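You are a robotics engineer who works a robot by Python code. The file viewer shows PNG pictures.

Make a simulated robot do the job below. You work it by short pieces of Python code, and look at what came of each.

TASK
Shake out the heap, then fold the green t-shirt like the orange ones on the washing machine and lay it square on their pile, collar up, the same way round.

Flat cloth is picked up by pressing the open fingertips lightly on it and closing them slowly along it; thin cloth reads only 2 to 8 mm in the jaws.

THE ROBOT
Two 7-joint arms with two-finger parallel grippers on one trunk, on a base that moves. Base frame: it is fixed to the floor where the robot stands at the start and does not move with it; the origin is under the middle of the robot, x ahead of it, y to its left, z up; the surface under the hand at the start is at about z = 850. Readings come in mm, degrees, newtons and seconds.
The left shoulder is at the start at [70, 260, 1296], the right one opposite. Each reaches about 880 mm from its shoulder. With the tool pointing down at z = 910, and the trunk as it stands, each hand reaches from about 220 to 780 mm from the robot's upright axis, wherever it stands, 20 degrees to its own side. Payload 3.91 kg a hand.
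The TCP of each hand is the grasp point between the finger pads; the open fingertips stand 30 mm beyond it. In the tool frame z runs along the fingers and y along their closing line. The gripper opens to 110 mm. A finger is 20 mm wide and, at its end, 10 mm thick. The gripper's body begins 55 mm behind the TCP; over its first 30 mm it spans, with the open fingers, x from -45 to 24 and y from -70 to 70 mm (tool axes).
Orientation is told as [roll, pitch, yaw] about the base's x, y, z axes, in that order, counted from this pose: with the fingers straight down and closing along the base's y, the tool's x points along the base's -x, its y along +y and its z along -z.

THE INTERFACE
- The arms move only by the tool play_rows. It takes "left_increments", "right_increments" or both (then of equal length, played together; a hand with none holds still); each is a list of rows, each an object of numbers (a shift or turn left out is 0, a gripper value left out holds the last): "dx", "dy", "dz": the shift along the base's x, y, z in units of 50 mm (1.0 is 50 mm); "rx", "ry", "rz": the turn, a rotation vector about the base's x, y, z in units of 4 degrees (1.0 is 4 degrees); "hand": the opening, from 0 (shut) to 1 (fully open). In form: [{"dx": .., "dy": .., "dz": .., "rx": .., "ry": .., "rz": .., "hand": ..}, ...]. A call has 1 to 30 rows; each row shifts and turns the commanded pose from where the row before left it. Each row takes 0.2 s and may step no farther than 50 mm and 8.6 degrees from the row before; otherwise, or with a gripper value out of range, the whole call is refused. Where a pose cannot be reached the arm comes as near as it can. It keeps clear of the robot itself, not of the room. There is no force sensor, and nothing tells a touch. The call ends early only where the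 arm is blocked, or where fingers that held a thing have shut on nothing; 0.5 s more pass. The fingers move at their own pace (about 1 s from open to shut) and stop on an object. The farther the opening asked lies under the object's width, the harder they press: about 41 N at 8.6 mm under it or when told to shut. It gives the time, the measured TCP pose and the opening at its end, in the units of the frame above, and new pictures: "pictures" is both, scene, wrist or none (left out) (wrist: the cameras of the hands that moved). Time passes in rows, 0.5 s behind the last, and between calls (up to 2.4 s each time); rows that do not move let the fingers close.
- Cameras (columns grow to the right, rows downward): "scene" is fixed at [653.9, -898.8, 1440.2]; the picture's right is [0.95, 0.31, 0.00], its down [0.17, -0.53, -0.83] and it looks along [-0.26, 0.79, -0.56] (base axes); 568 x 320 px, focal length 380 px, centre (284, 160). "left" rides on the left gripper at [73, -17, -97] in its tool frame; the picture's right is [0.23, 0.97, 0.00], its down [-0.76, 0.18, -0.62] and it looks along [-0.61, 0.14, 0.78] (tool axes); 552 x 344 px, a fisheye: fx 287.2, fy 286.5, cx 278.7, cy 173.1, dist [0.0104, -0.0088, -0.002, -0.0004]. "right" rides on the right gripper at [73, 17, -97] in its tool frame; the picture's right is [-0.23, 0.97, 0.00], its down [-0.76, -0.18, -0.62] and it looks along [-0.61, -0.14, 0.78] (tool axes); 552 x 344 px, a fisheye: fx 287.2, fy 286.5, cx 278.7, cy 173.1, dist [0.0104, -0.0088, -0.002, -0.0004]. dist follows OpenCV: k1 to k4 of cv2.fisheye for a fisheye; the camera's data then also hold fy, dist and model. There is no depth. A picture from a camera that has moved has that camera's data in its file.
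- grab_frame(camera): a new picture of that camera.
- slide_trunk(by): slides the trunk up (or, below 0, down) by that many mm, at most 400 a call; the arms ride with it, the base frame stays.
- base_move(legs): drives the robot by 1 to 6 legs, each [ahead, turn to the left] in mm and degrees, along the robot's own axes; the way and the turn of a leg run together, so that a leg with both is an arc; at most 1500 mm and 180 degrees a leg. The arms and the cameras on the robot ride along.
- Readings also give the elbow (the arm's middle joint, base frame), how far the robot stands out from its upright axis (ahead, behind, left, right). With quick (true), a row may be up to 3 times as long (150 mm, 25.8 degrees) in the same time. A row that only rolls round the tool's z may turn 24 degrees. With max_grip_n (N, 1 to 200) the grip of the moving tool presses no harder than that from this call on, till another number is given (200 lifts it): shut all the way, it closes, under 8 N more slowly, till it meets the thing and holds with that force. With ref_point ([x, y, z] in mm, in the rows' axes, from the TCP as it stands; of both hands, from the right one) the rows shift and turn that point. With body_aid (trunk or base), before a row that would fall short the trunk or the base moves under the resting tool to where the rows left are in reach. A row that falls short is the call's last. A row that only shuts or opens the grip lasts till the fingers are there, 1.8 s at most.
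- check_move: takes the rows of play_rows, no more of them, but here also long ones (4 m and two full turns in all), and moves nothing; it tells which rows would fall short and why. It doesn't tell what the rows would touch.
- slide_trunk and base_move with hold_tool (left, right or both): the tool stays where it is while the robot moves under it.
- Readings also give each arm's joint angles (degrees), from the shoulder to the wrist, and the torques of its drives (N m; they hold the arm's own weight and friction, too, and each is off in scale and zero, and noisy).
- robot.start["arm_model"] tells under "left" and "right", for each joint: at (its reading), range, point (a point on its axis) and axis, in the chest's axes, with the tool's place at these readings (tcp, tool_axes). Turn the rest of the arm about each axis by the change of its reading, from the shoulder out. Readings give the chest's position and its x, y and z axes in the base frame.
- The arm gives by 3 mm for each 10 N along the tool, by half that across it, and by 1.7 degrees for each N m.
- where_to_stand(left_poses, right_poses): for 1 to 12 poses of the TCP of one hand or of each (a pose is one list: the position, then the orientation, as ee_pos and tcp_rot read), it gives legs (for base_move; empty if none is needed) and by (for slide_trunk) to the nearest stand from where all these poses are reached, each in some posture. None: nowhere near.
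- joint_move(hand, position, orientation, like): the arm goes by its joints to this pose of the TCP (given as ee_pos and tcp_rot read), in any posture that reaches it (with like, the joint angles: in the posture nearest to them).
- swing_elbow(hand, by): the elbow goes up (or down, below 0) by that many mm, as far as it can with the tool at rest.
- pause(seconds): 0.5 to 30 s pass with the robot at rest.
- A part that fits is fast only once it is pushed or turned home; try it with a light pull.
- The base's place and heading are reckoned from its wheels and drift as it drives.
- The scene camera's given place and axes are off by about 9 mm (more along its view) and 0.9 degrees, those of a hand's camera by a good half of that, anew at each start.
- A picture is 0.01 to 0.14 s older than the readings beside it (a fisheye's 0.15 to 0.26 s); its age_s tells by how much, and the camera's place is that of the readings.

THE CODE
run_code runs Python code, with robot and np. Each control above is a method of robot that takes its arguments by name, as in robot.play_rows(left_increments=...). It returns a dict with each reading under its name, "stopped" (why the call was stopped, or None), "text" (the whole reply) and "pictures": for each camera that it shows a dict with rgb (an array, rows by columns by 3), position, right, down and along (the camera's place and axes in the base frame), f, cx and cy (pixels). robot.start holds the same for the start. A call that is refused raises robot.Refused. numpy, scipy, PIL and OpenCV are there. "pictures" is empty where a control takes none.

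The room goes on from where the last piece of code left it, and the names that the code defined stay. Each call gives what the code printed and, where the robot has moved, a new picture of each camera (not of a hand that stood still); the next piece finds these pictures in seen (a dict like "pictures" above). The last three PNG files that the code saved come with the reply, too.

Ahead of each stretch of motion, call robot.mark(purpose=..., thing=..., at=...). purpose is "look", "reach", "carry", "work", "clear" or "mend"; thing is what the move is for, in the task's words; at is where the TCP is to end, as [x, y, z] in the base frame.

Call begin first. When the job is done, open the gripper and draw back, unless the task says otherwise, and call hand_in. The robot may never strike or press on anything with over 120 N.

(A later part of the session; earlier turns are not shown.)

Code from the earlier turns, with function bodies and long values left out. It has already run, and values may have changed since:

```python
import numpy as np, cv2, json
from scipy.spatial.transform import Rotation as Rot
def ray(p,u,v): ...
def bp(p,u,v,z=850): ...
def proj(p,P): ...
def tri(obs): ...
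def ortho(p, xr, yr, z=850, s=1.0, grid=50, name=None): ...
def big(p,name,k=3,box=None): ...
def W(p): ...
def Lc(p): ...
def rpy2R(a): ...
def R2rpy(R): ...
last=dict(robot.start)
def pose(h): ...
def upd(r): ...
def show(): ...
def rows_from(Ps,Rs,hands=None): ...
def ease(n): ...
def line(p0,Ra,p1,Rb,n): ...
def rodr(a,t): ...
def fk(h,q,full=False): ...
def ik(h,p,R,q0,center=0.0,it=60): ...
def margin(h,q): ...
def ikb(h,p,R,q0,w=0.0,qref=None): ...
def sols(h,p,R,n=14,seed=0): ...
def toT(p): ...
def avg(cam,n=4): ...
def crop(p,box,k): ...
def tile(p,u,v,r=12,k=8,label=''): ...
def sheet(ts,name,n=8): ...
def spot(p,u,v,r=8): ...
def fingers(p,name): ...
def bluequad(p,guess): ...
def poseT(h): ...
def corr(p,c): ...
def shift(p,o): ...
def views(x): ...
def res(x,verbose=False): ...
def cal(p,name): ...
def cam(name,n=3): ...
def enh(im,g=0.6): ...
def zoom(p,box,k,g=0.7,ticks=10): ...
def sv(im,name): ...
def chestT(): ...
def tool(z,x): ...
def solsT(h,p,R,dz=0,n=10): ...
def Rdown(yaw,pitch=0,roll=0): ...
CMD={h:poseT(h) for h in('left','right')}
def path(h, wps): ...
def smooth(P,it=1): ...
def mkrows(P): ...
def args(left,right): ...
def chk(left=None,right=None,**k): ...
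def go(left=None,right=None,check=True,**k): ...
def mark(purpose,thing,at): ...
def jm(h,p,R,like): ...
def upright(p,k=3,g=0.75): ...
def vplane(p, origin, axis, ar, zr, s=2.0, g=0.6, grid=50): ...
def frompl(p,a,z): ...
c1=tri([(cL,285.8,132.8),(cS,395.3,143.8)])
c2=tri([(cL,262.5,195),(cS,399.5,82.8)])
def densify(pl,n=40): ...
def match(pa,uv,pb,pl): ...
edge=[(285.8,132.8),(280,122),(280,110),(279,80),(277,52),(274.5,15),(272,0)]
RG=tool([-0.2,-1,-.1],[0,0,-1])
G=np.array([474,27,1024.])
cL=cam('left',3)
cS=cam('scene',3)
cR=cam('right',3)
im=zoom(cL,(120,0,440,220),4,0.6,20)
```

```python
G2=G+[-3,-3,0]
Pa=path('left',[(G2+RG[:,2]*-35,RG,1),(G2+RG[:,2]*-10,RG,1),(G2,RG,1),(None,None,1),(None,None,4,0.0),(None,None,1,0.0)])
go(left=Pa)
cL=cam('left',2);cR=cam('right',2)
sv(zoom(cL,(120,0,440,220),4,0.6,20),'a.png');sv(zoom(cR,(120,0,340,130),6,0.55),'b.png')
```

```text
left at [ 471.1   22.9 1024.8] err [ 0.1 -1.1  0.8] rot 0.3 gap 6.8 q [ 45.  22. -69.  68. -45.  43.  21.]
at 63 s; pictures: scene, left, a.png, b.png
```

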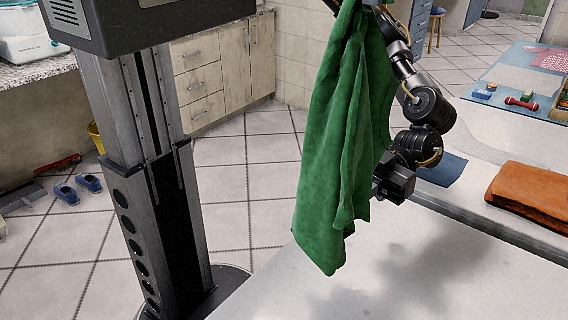

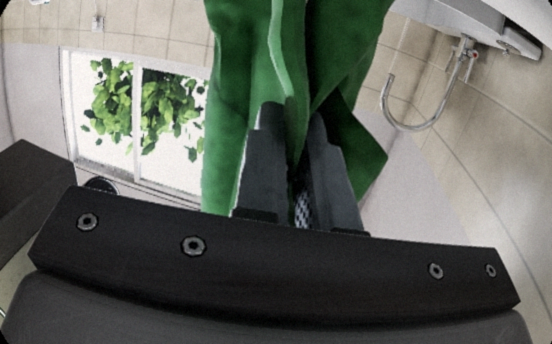

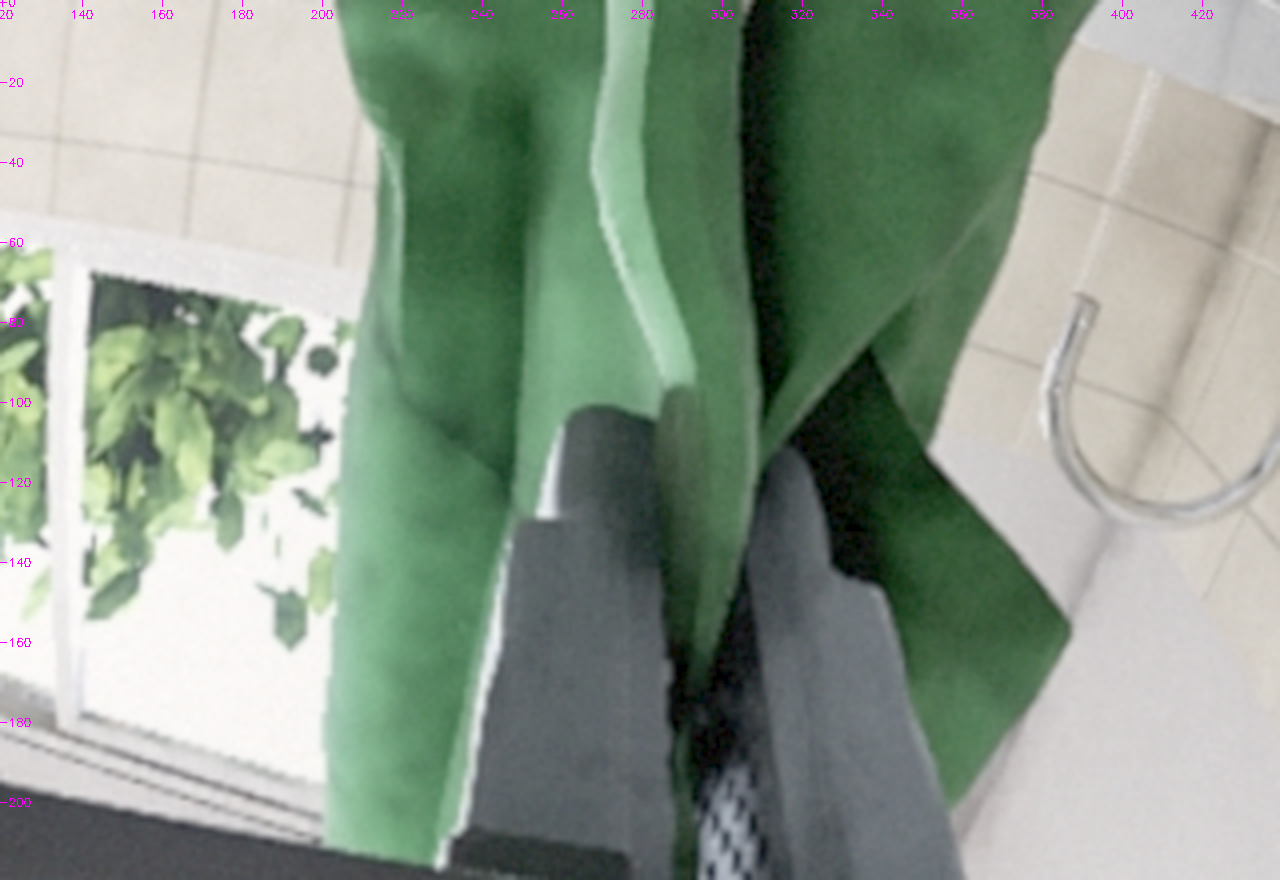

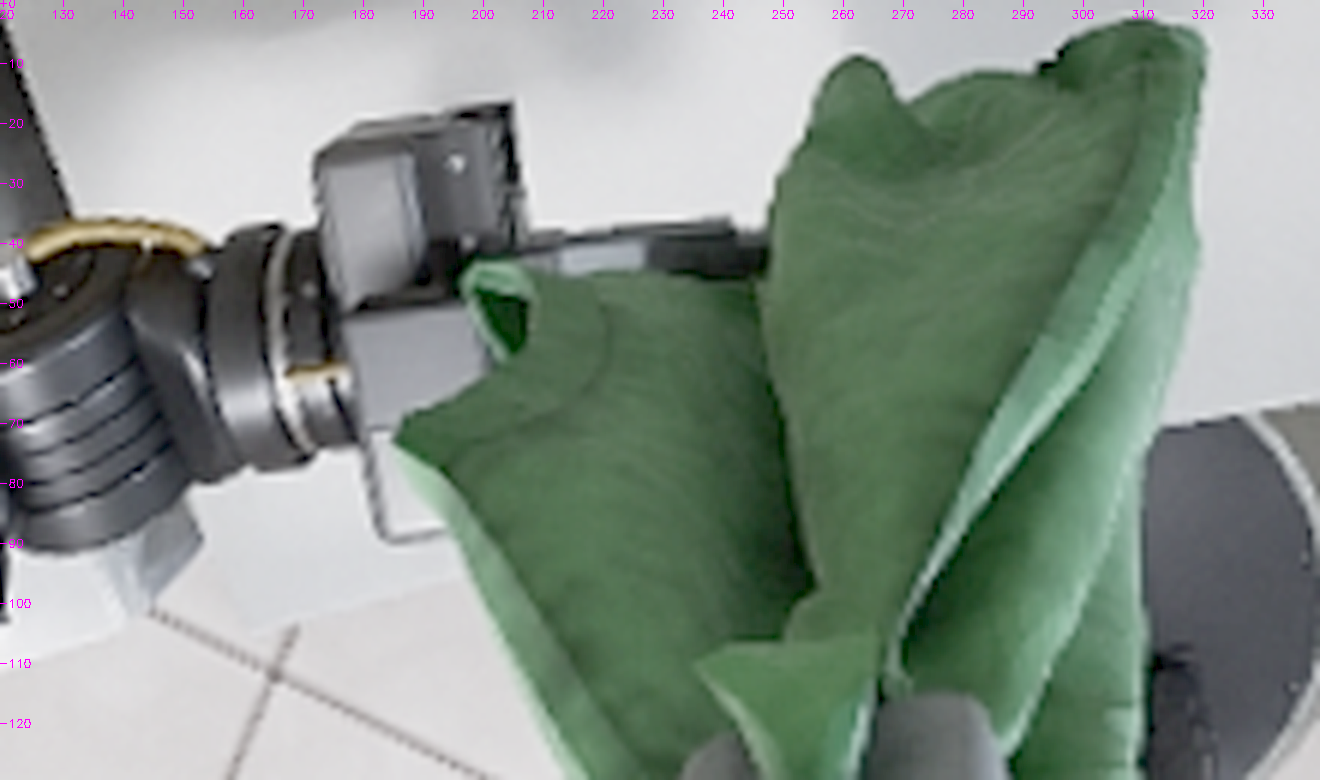

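```python
cS=cam('scene',3);cL=cam('left',6)
sv(np.hstack([zoom(cS,(320,130,420,280),7,0.55),zoom(cL,(270,30,400,180),7,0.45)]),'a.png')
```

```text
at 63 s; pictures: a.png
```

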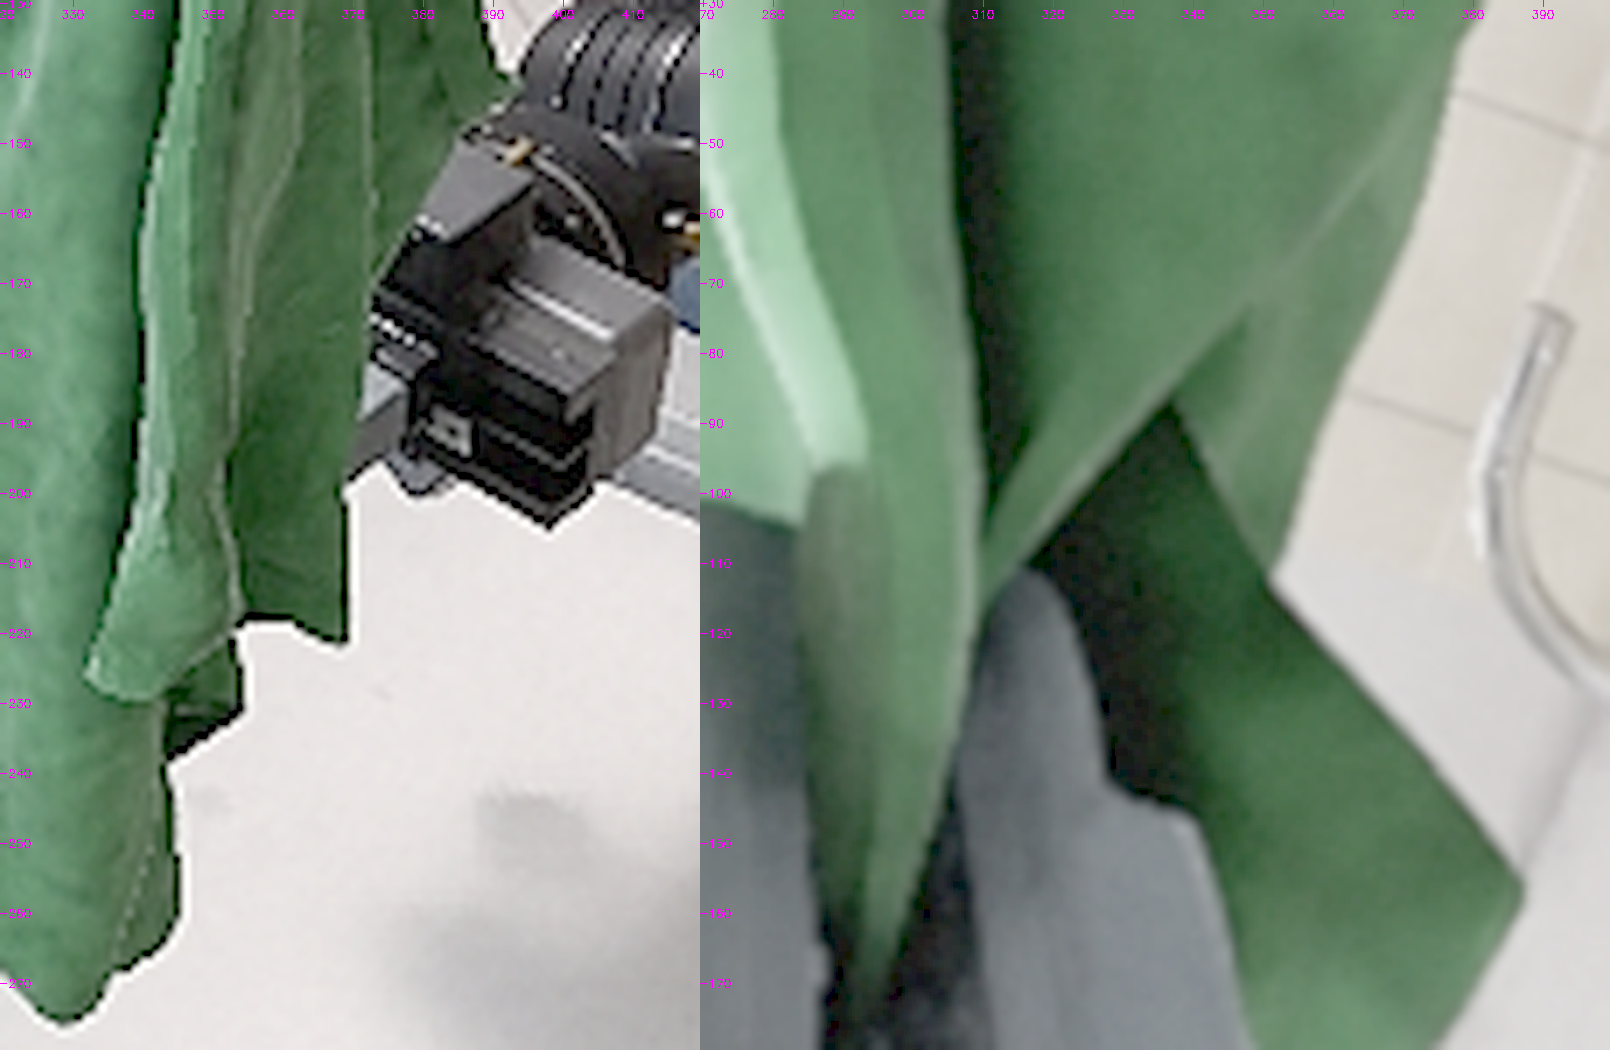

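```python
G3=G2-RG[:,2]*18
mark('mend','the green t-shirt (free the nipped hem)',G3)
go(left=path('left',[(None,None,1,0.3),(None,None,1),(G3,RG,2)]))
cL=cam('left',4);cR=cam('right',2)
sv(zoom(cL,(180,0,420,200),5,0.5,20),'a.png');sv(zoom(cR,(120,0,340,130),6,0.55),'b.png')
```

```text
left at [ 474.1   40.3 1025.8] err [-0.4 -1.3  0. ] rot 0.3 gap 33.1 q [ 45.  23. -69.  68. -46.  44.  20.]
at 66 s; pictures: scene, left, a.png, b.png
```

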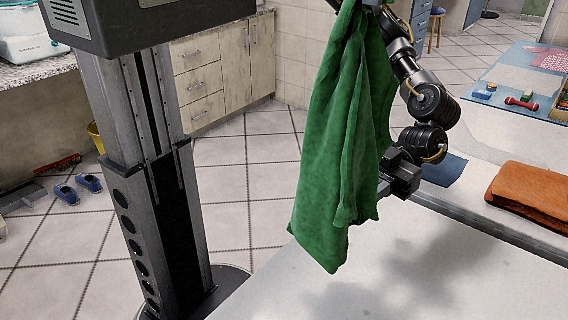

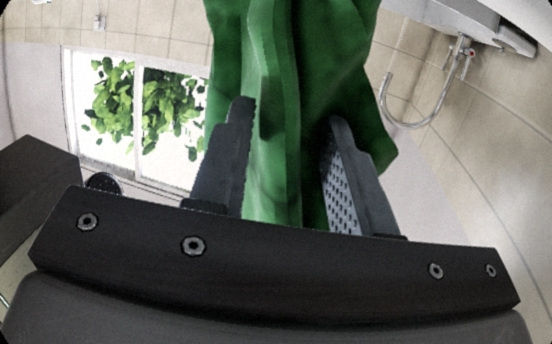

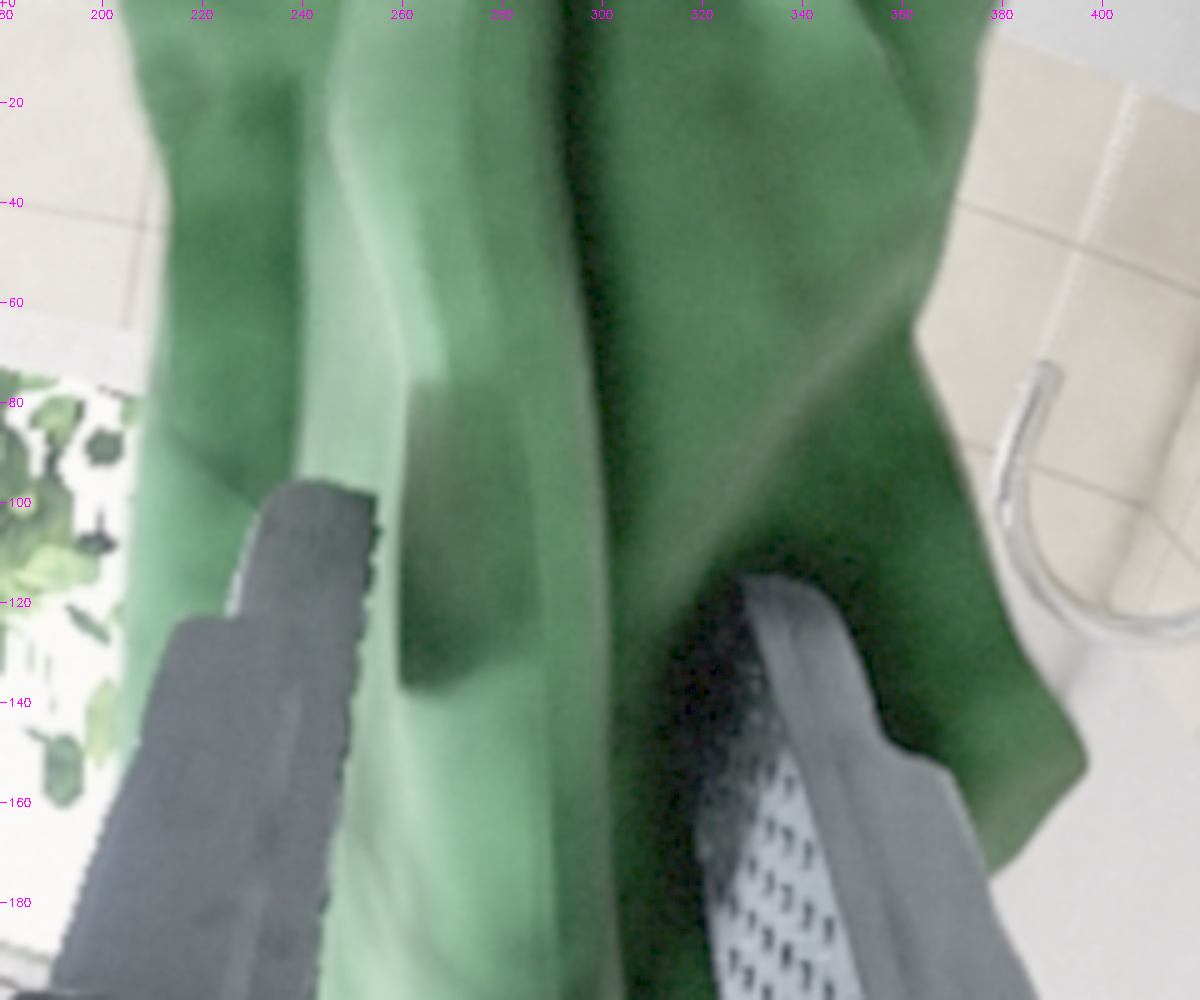

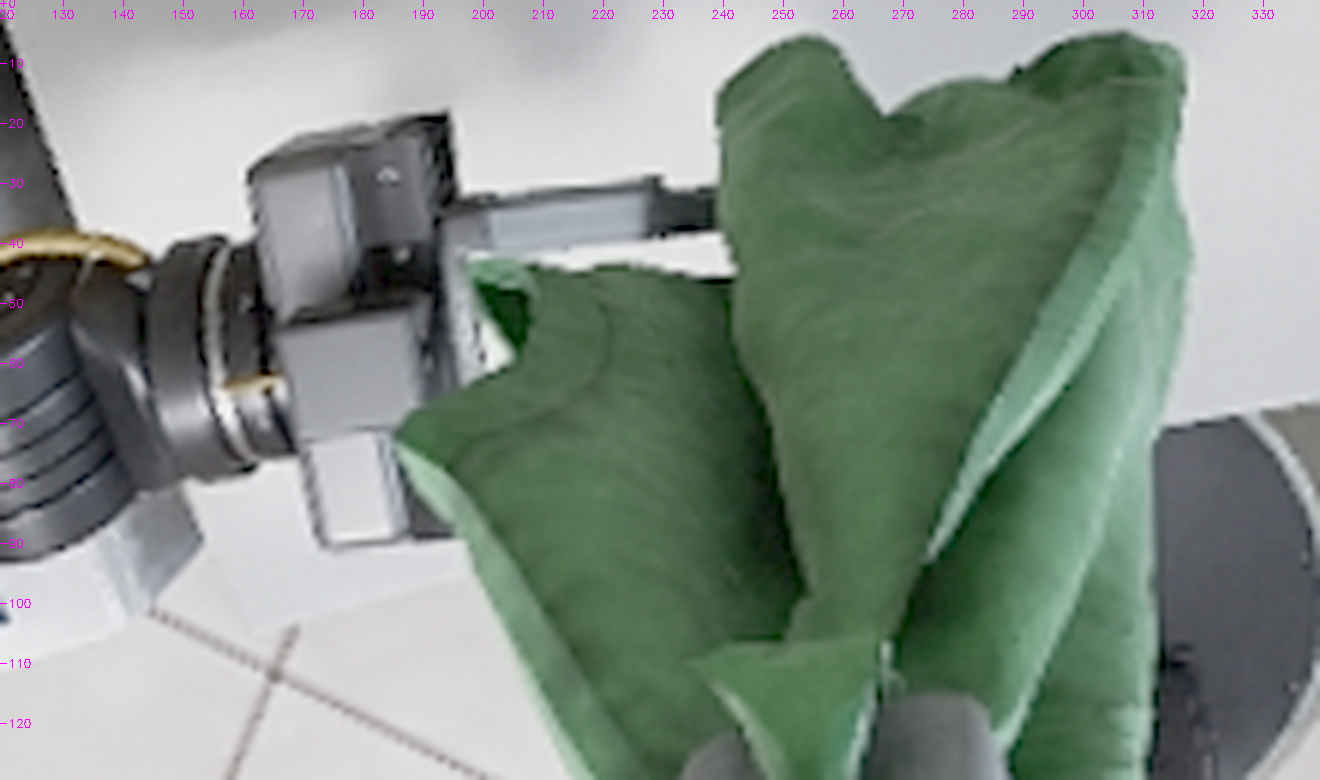

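```python
ydir=RG[:,1]*np.sign(RG[0,1])   # toward +X
G4=G3+ydir*13-RG[:,2]*2
go(left=path('left',[(G4,RG,2,0.03),(None,None,1,0.0),(None,None,1,0.0)]))
cL=cam('left',4);cR=cam('right',2)
sv(zoom(cL,(180,0,420,200),5,0.5,20),'a.png');sv(zoom(cR,(120,0,340,130),6,0.55),'b.png')
```

```text
left at [ 487.3   39.4 1026.3] err [-0.3 -1.5  0.3] rot 0.4 gap 4.3 q [ 47.  22. -70.  64. -47.  47.  20.]
at 68 s; pictures: scene, left, a.png, b.png
```

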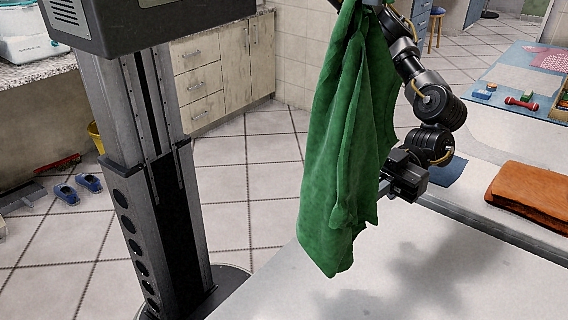

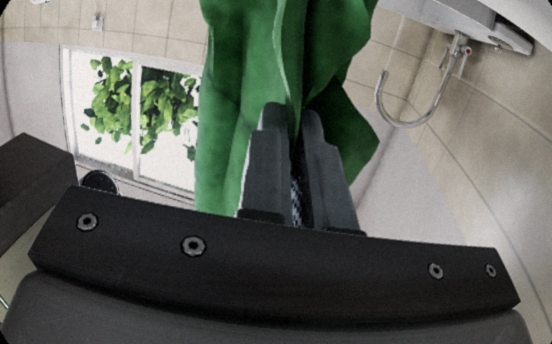

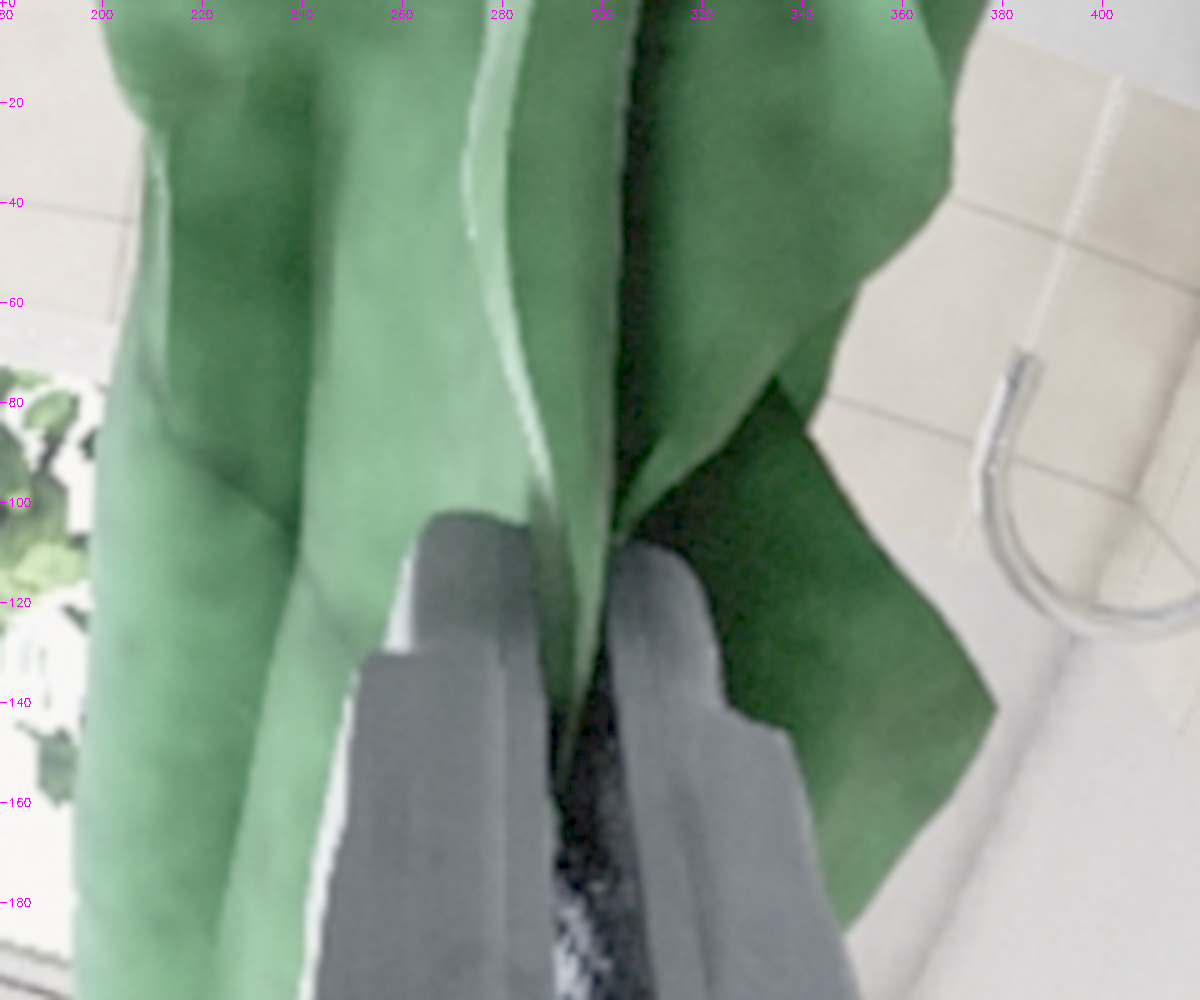

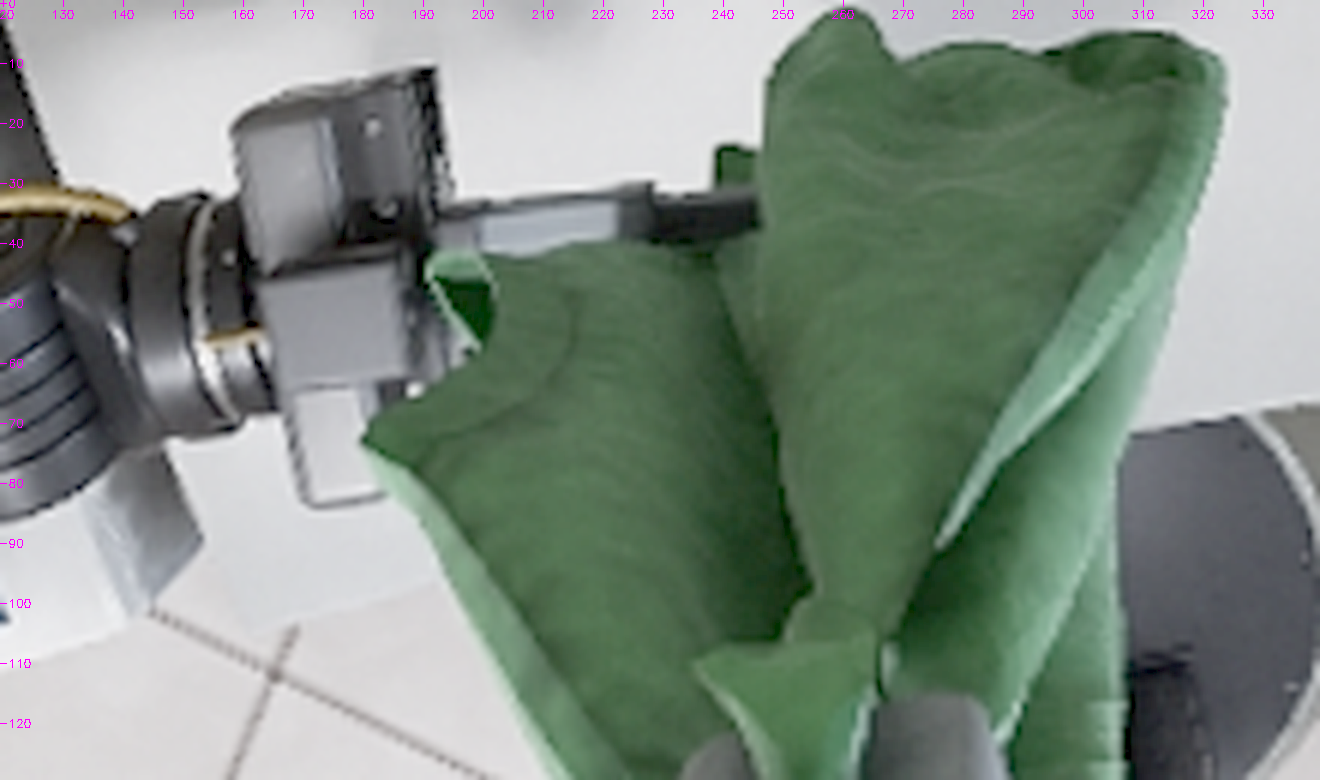

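```python
def slerpR(Ra,Rb,t): return Rot.from_rotvec(Rot.from_matrix(Rb@Ra.T).as_rotvec()*t).as_matrix()@Ra
pr0,Rr0=CMD['right'];pl0,Rl0=CMD['left']
gr0=pr0+Rr0[:,2]*22;gl0=pl0+Rl0[:,2]*22;d0=gl0-gr0;L0=np.linalg.norm(d0);print(L0)
gr1=np.array([510,-158,1300.]);a0=np.arctan2(d0[1],-d0[2])
Pr=([],[],[]);Pl=([],[],[])
for t in ease(18):
    gr=gr0+(gr1-gr0)*t;a=a0+(np.pi/2-a0)*t;L=L0+(316-L0)*min(1,3*t)
    gl=gr+np.array([d0[0]*(1-t),L*np.sin(a),-L*np.cos(a)])
    Ra=slerpR(Rr0,Rdown(90),t);Rb=slerpR(Rl0,Rdown(-90),t)
    for P,g,R in((Pr,gr,Ra),(Pl,gl,Rb)): P[0].append(g-R[:,2]*22);P[1].append(R);P[2].append(None)
mark('work','the green t-shirt (spread it between both hands)',Pl[0][-1])
go(left=Pl,right=Pr)
upd(robot.pause(seconds=0.6))
cL=cam('left',2);cR=cam('right',2);cS=cam('scene',2)
sv(zoom(cS,(160,0,520,320),4,0.6,20),'a.png');sv(np.hstack([zoom(cL,(160,0,400,220),3,0.6,20),zoom(cR,(160,0,400,220),3,0.6,20)]),'b.png')
```

```text
332.962030579204
left at [ 508.8  156.2 1322.7] err [-1.2 -1.8  0.7] rot 0.3 gap 4.3 q [ 122.   17. -107.   98.  -78.   29.   78.]
right at [ 509.7 -159.  1323.9] err [-0.3 -1.   1.9] rot 0.4 gap 4.3 q [ 129.   22. -119.  105.  -68.   32.   82.]
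at 74 s; pictures: scene, right, left, a.png, b.png
```

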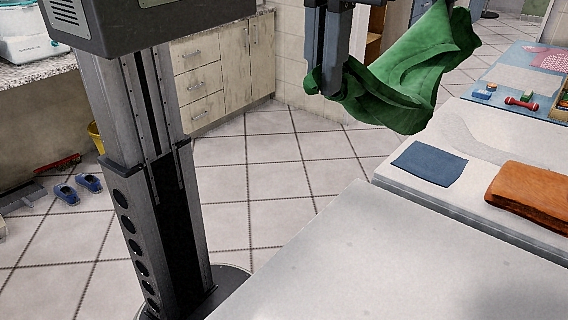

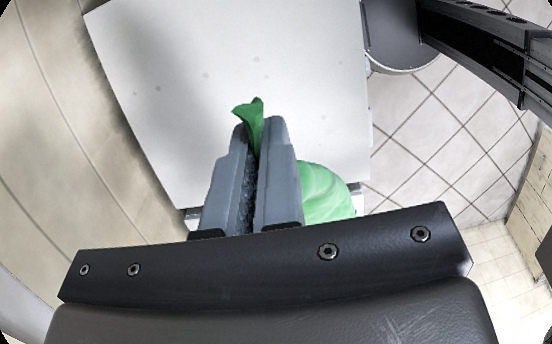

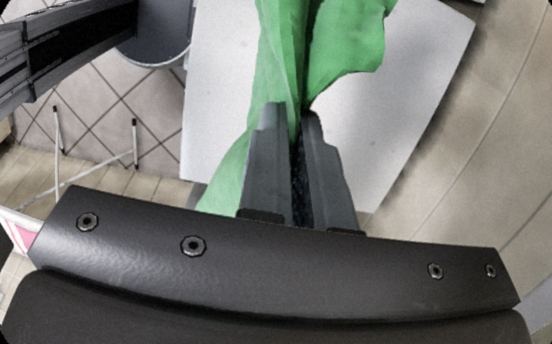

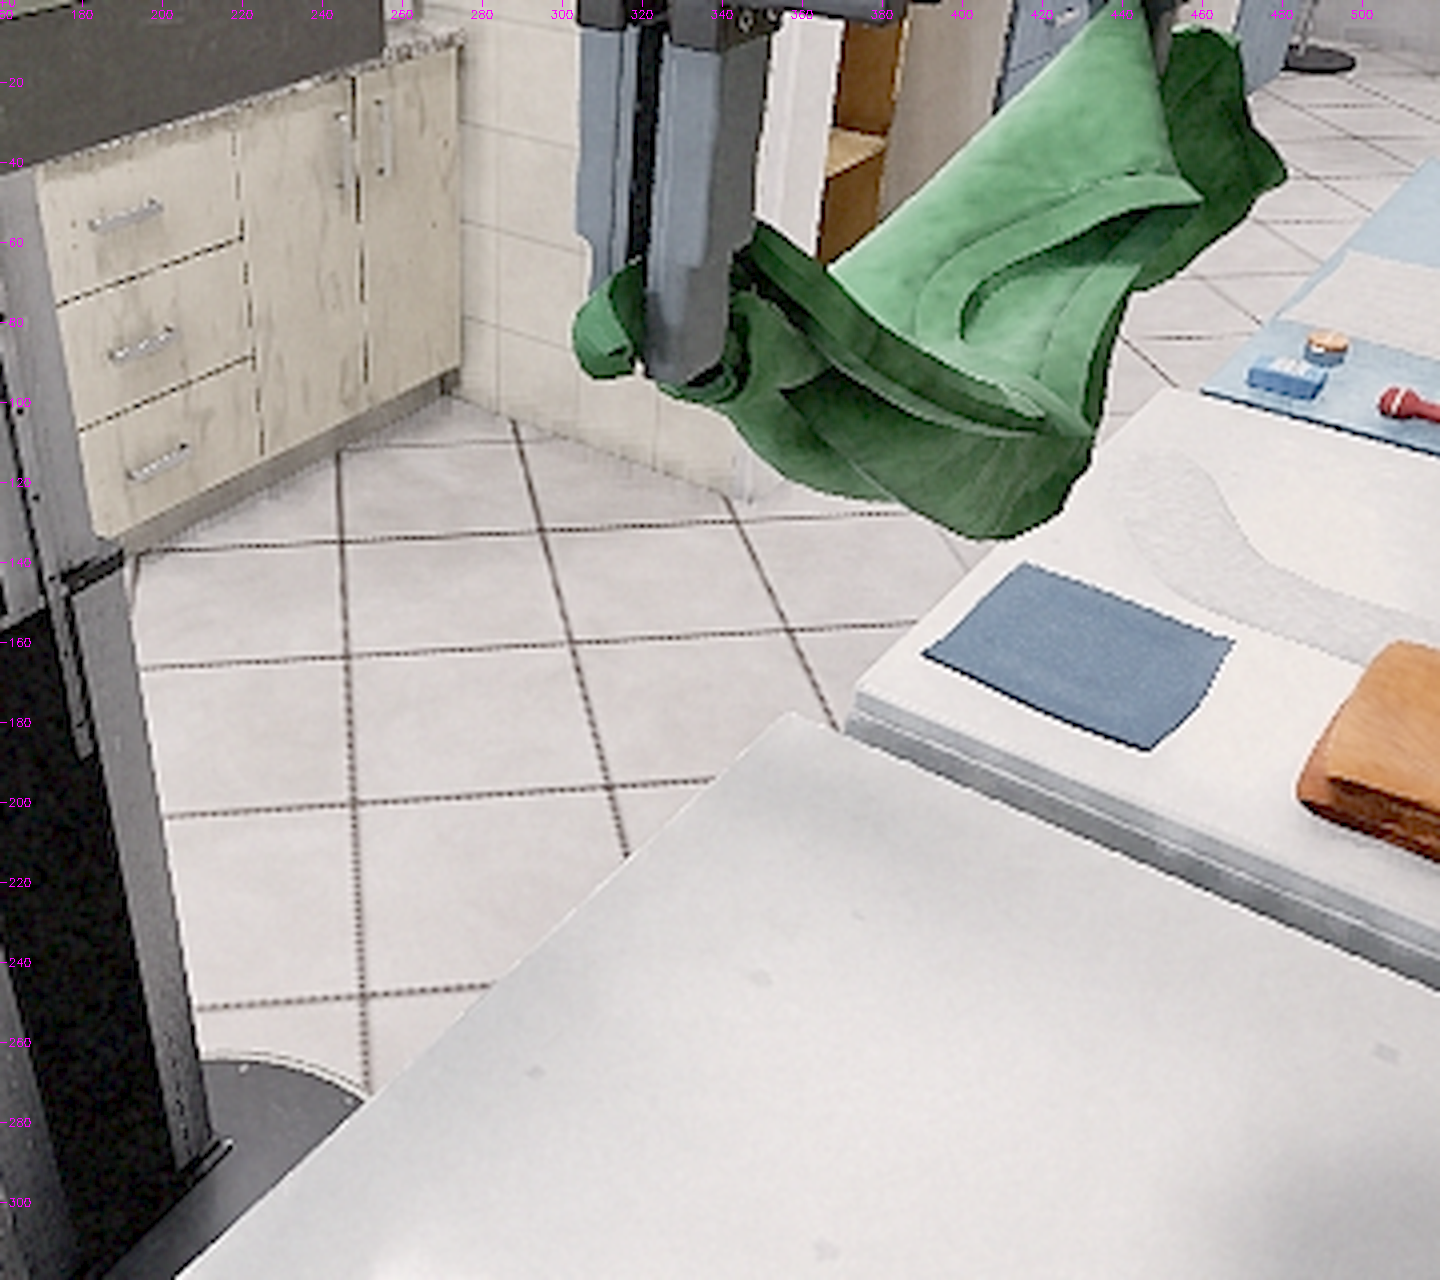

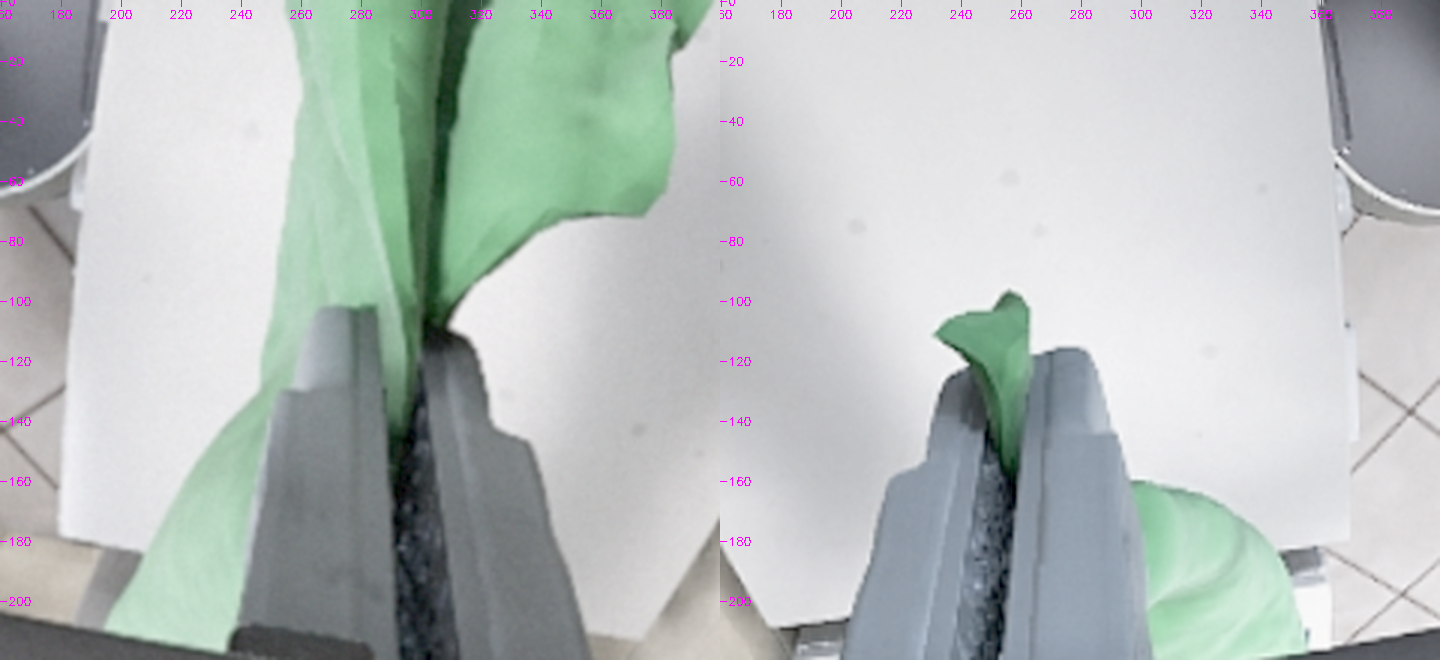

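```python
mark('mend','the green t-shirt (free the nipped hem)',CMD['left'][0]+[0,16,0])
go(left=path('left',[(CMD['left'][0]+[0,16,0],None,3)]),right=path('right',[(CMD['right'][0]+[0,-16,0],None,3)]))
cL=cam('left',2);cS=cam('scene',2)
sv(np.hstack([zoom(cS,(270,0,510,220),4,0.6,20),zoom(cL,(190,0,400,220),4,0.6,20)]),'a.png')
print(last['left_joint torques'],last['right_joint torques'])
```

```text
left at [ 509.6  172.7 1322.9] err [-0.4 -1.3  0.9] rot 0.4 gap 4.3 q [ 125.   18. -113.  100.  -72.   31.   78.]
right at [ 510.6 -174.  1323.4] err [ 0.6 -0.   1.4] rot 0.4 gap 4.3 q [ 130.   24. -120.  106.  -69.   31.   80.]
[20.1, 1.35, 9.21, -2.03, -0.37, 0.16, 0.14] [19.59, -2.04, 6.2, -4.24, -0.19, -0.01, 0.08]
at 75 s; pictures: scene, right, left, a.png
```

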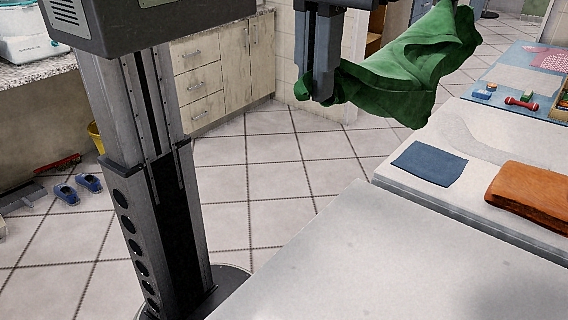

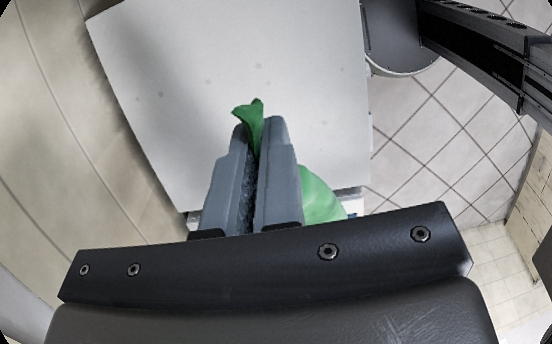

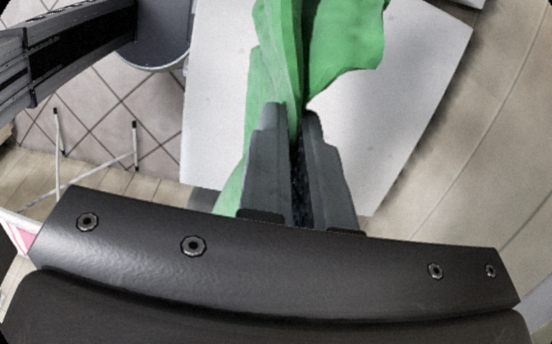

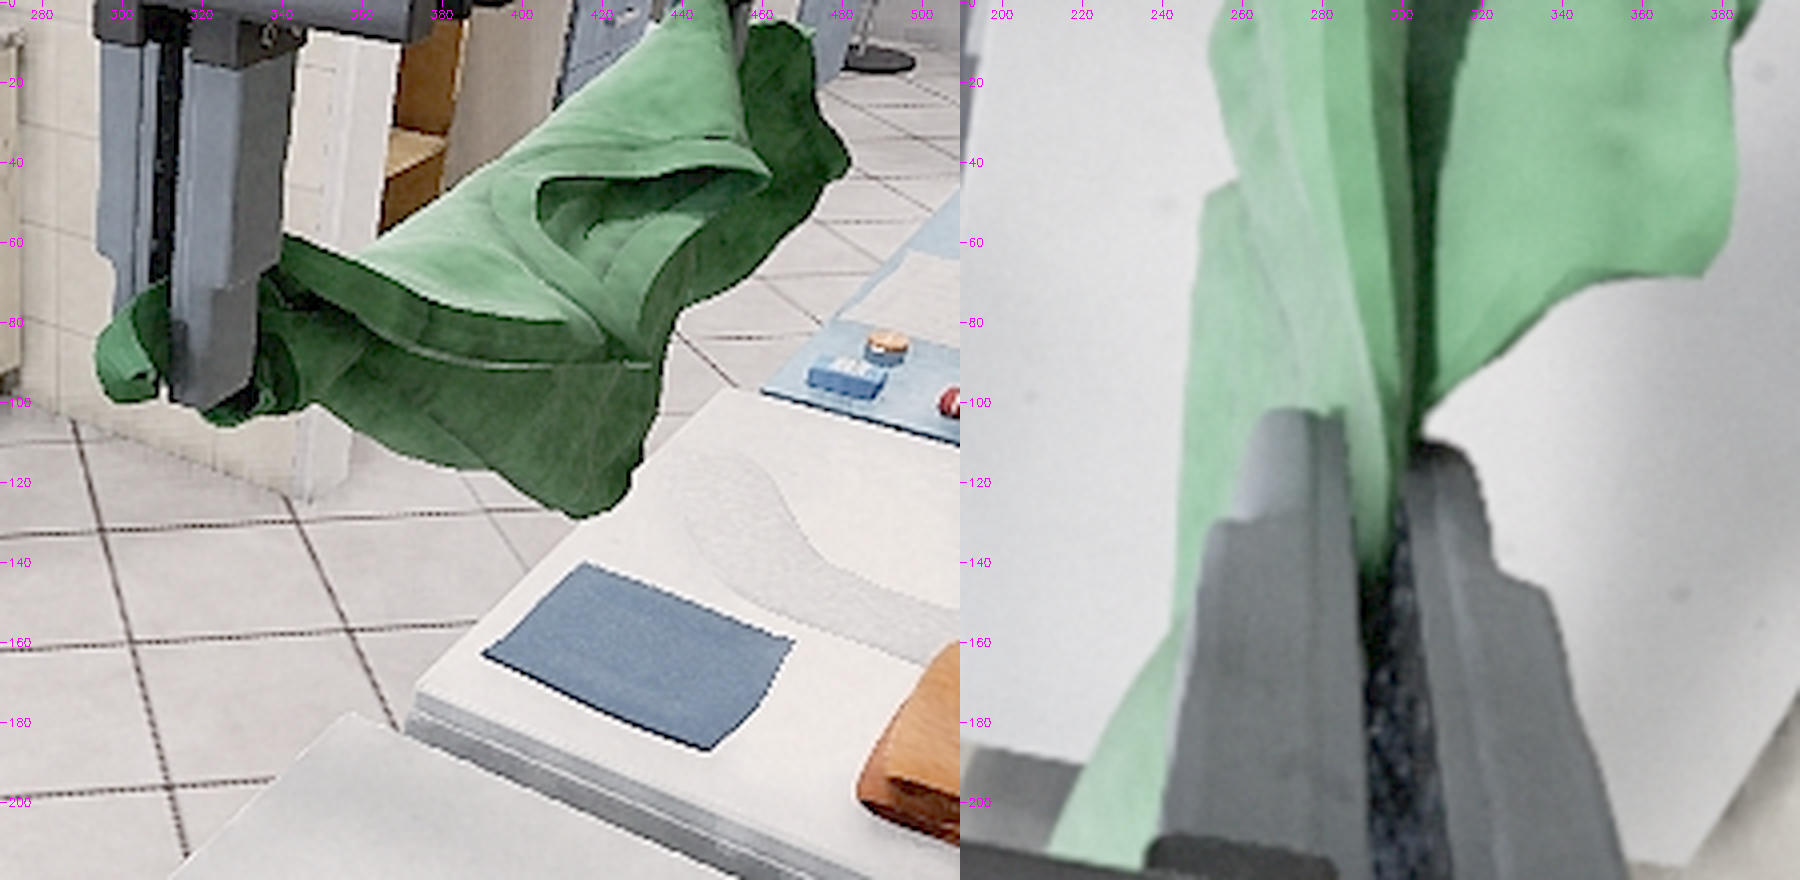

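```python
def shake(dv,n=2):
    out={}
    for h in('left','right'):
        p0,Ra=CMD[h];w=[]
        for i in range(n): w+=[(p0+dv,Ra,1),(None,None,1),(p0,Ra,1),(None,None,1)]
        out[h]=path(h,w)
    return out
mark('work','the green t-shirt (shake it out)',CMD['left'][0])
Sx=shake(np.array([0,0,-140.]),2)
print(robot.check_move(**args(Sx['left'],Sx['right']))['text'])
go(left=Sx['left'],right=Sx['right'],check=False,quick=True)
cL=cam('left',2);cS=cam('scene',2)
sv(np.hstack([zoom(cS,(270,0,510,220),4,0.6,20),zoom(cL,(190,0,400,220),4,0.6,20)]),'a.png')
```

```text
every row is in reach
STOPPED stopped in row 8 (left hand): the arm was blocked; the commanded pose is now the measured one
left at [ 519.1  172.8 1320.5] err [ 9.1 -1.2 -1.5] rot 0.5 gap 4.3 q [ 126.   19. -112.  103.  -73.   30.   80.]
right at [ 520.6 -173.2 1320.7] err [10.6  0.8 -1.3] rot 0.8 gap 4.3 q [ 130.   24. -119.  108.  -69.   31.   82.]
at 79 s; pictures: scene, a.png
```

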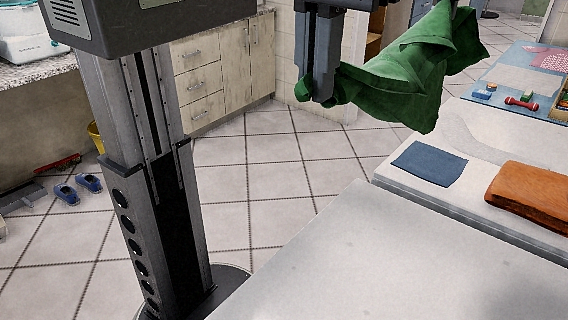

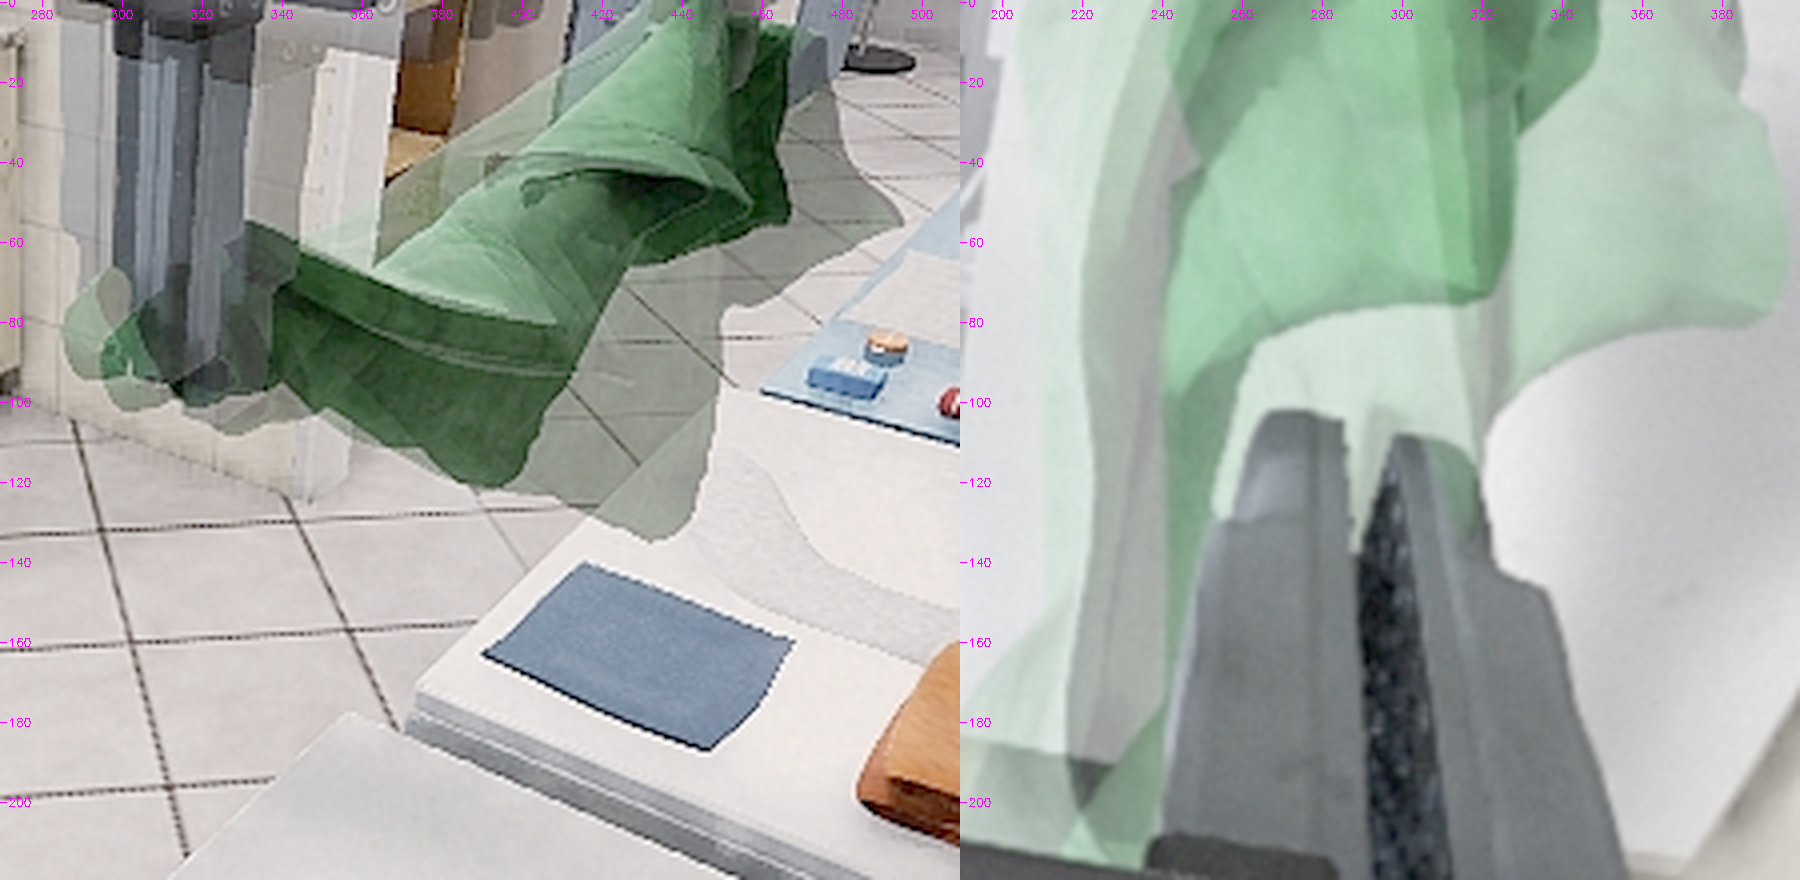

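```python
upd(robot.pause(seconds=1.0));show()
for h in('left','right'): CMD[h]=poseT(h)
cL=cam('left',3);cS=cam('scene',3)
sv(np.hstack([zoom(cS,(270,0,510,220),4,0.6,20),zoom(cL,(190,0,400,220),4,0.6,20)]),'a.png')
sv(zoom(cL,(260,60,350,160),10,0.4,10),'b.png')
```

```text
left T [ 506.3  172.9 1323.6] rpyT [ -0.   -0.2 -90.5] gap 4.3 q [125.2, 18.0, -113.0, 100.5, -72.7, 30.7, 78.1] elbT [ 363.  371. 1623.]
right T [ 507.2 -173.8 1324.1] rpyT [ 0.3  0.1 90.1] gap 4.3 q [129.8, 23.8, -119.8, 106.1, -68.6, 31.5, 80.3] elbT [ 362. -368. 1637.]
base [154.8, -244.8, -18.7] chest [154.9, -246.1, 1420.7] t 83.2
at 83 s; pictures: scene, right, left, a.png, b.png
```

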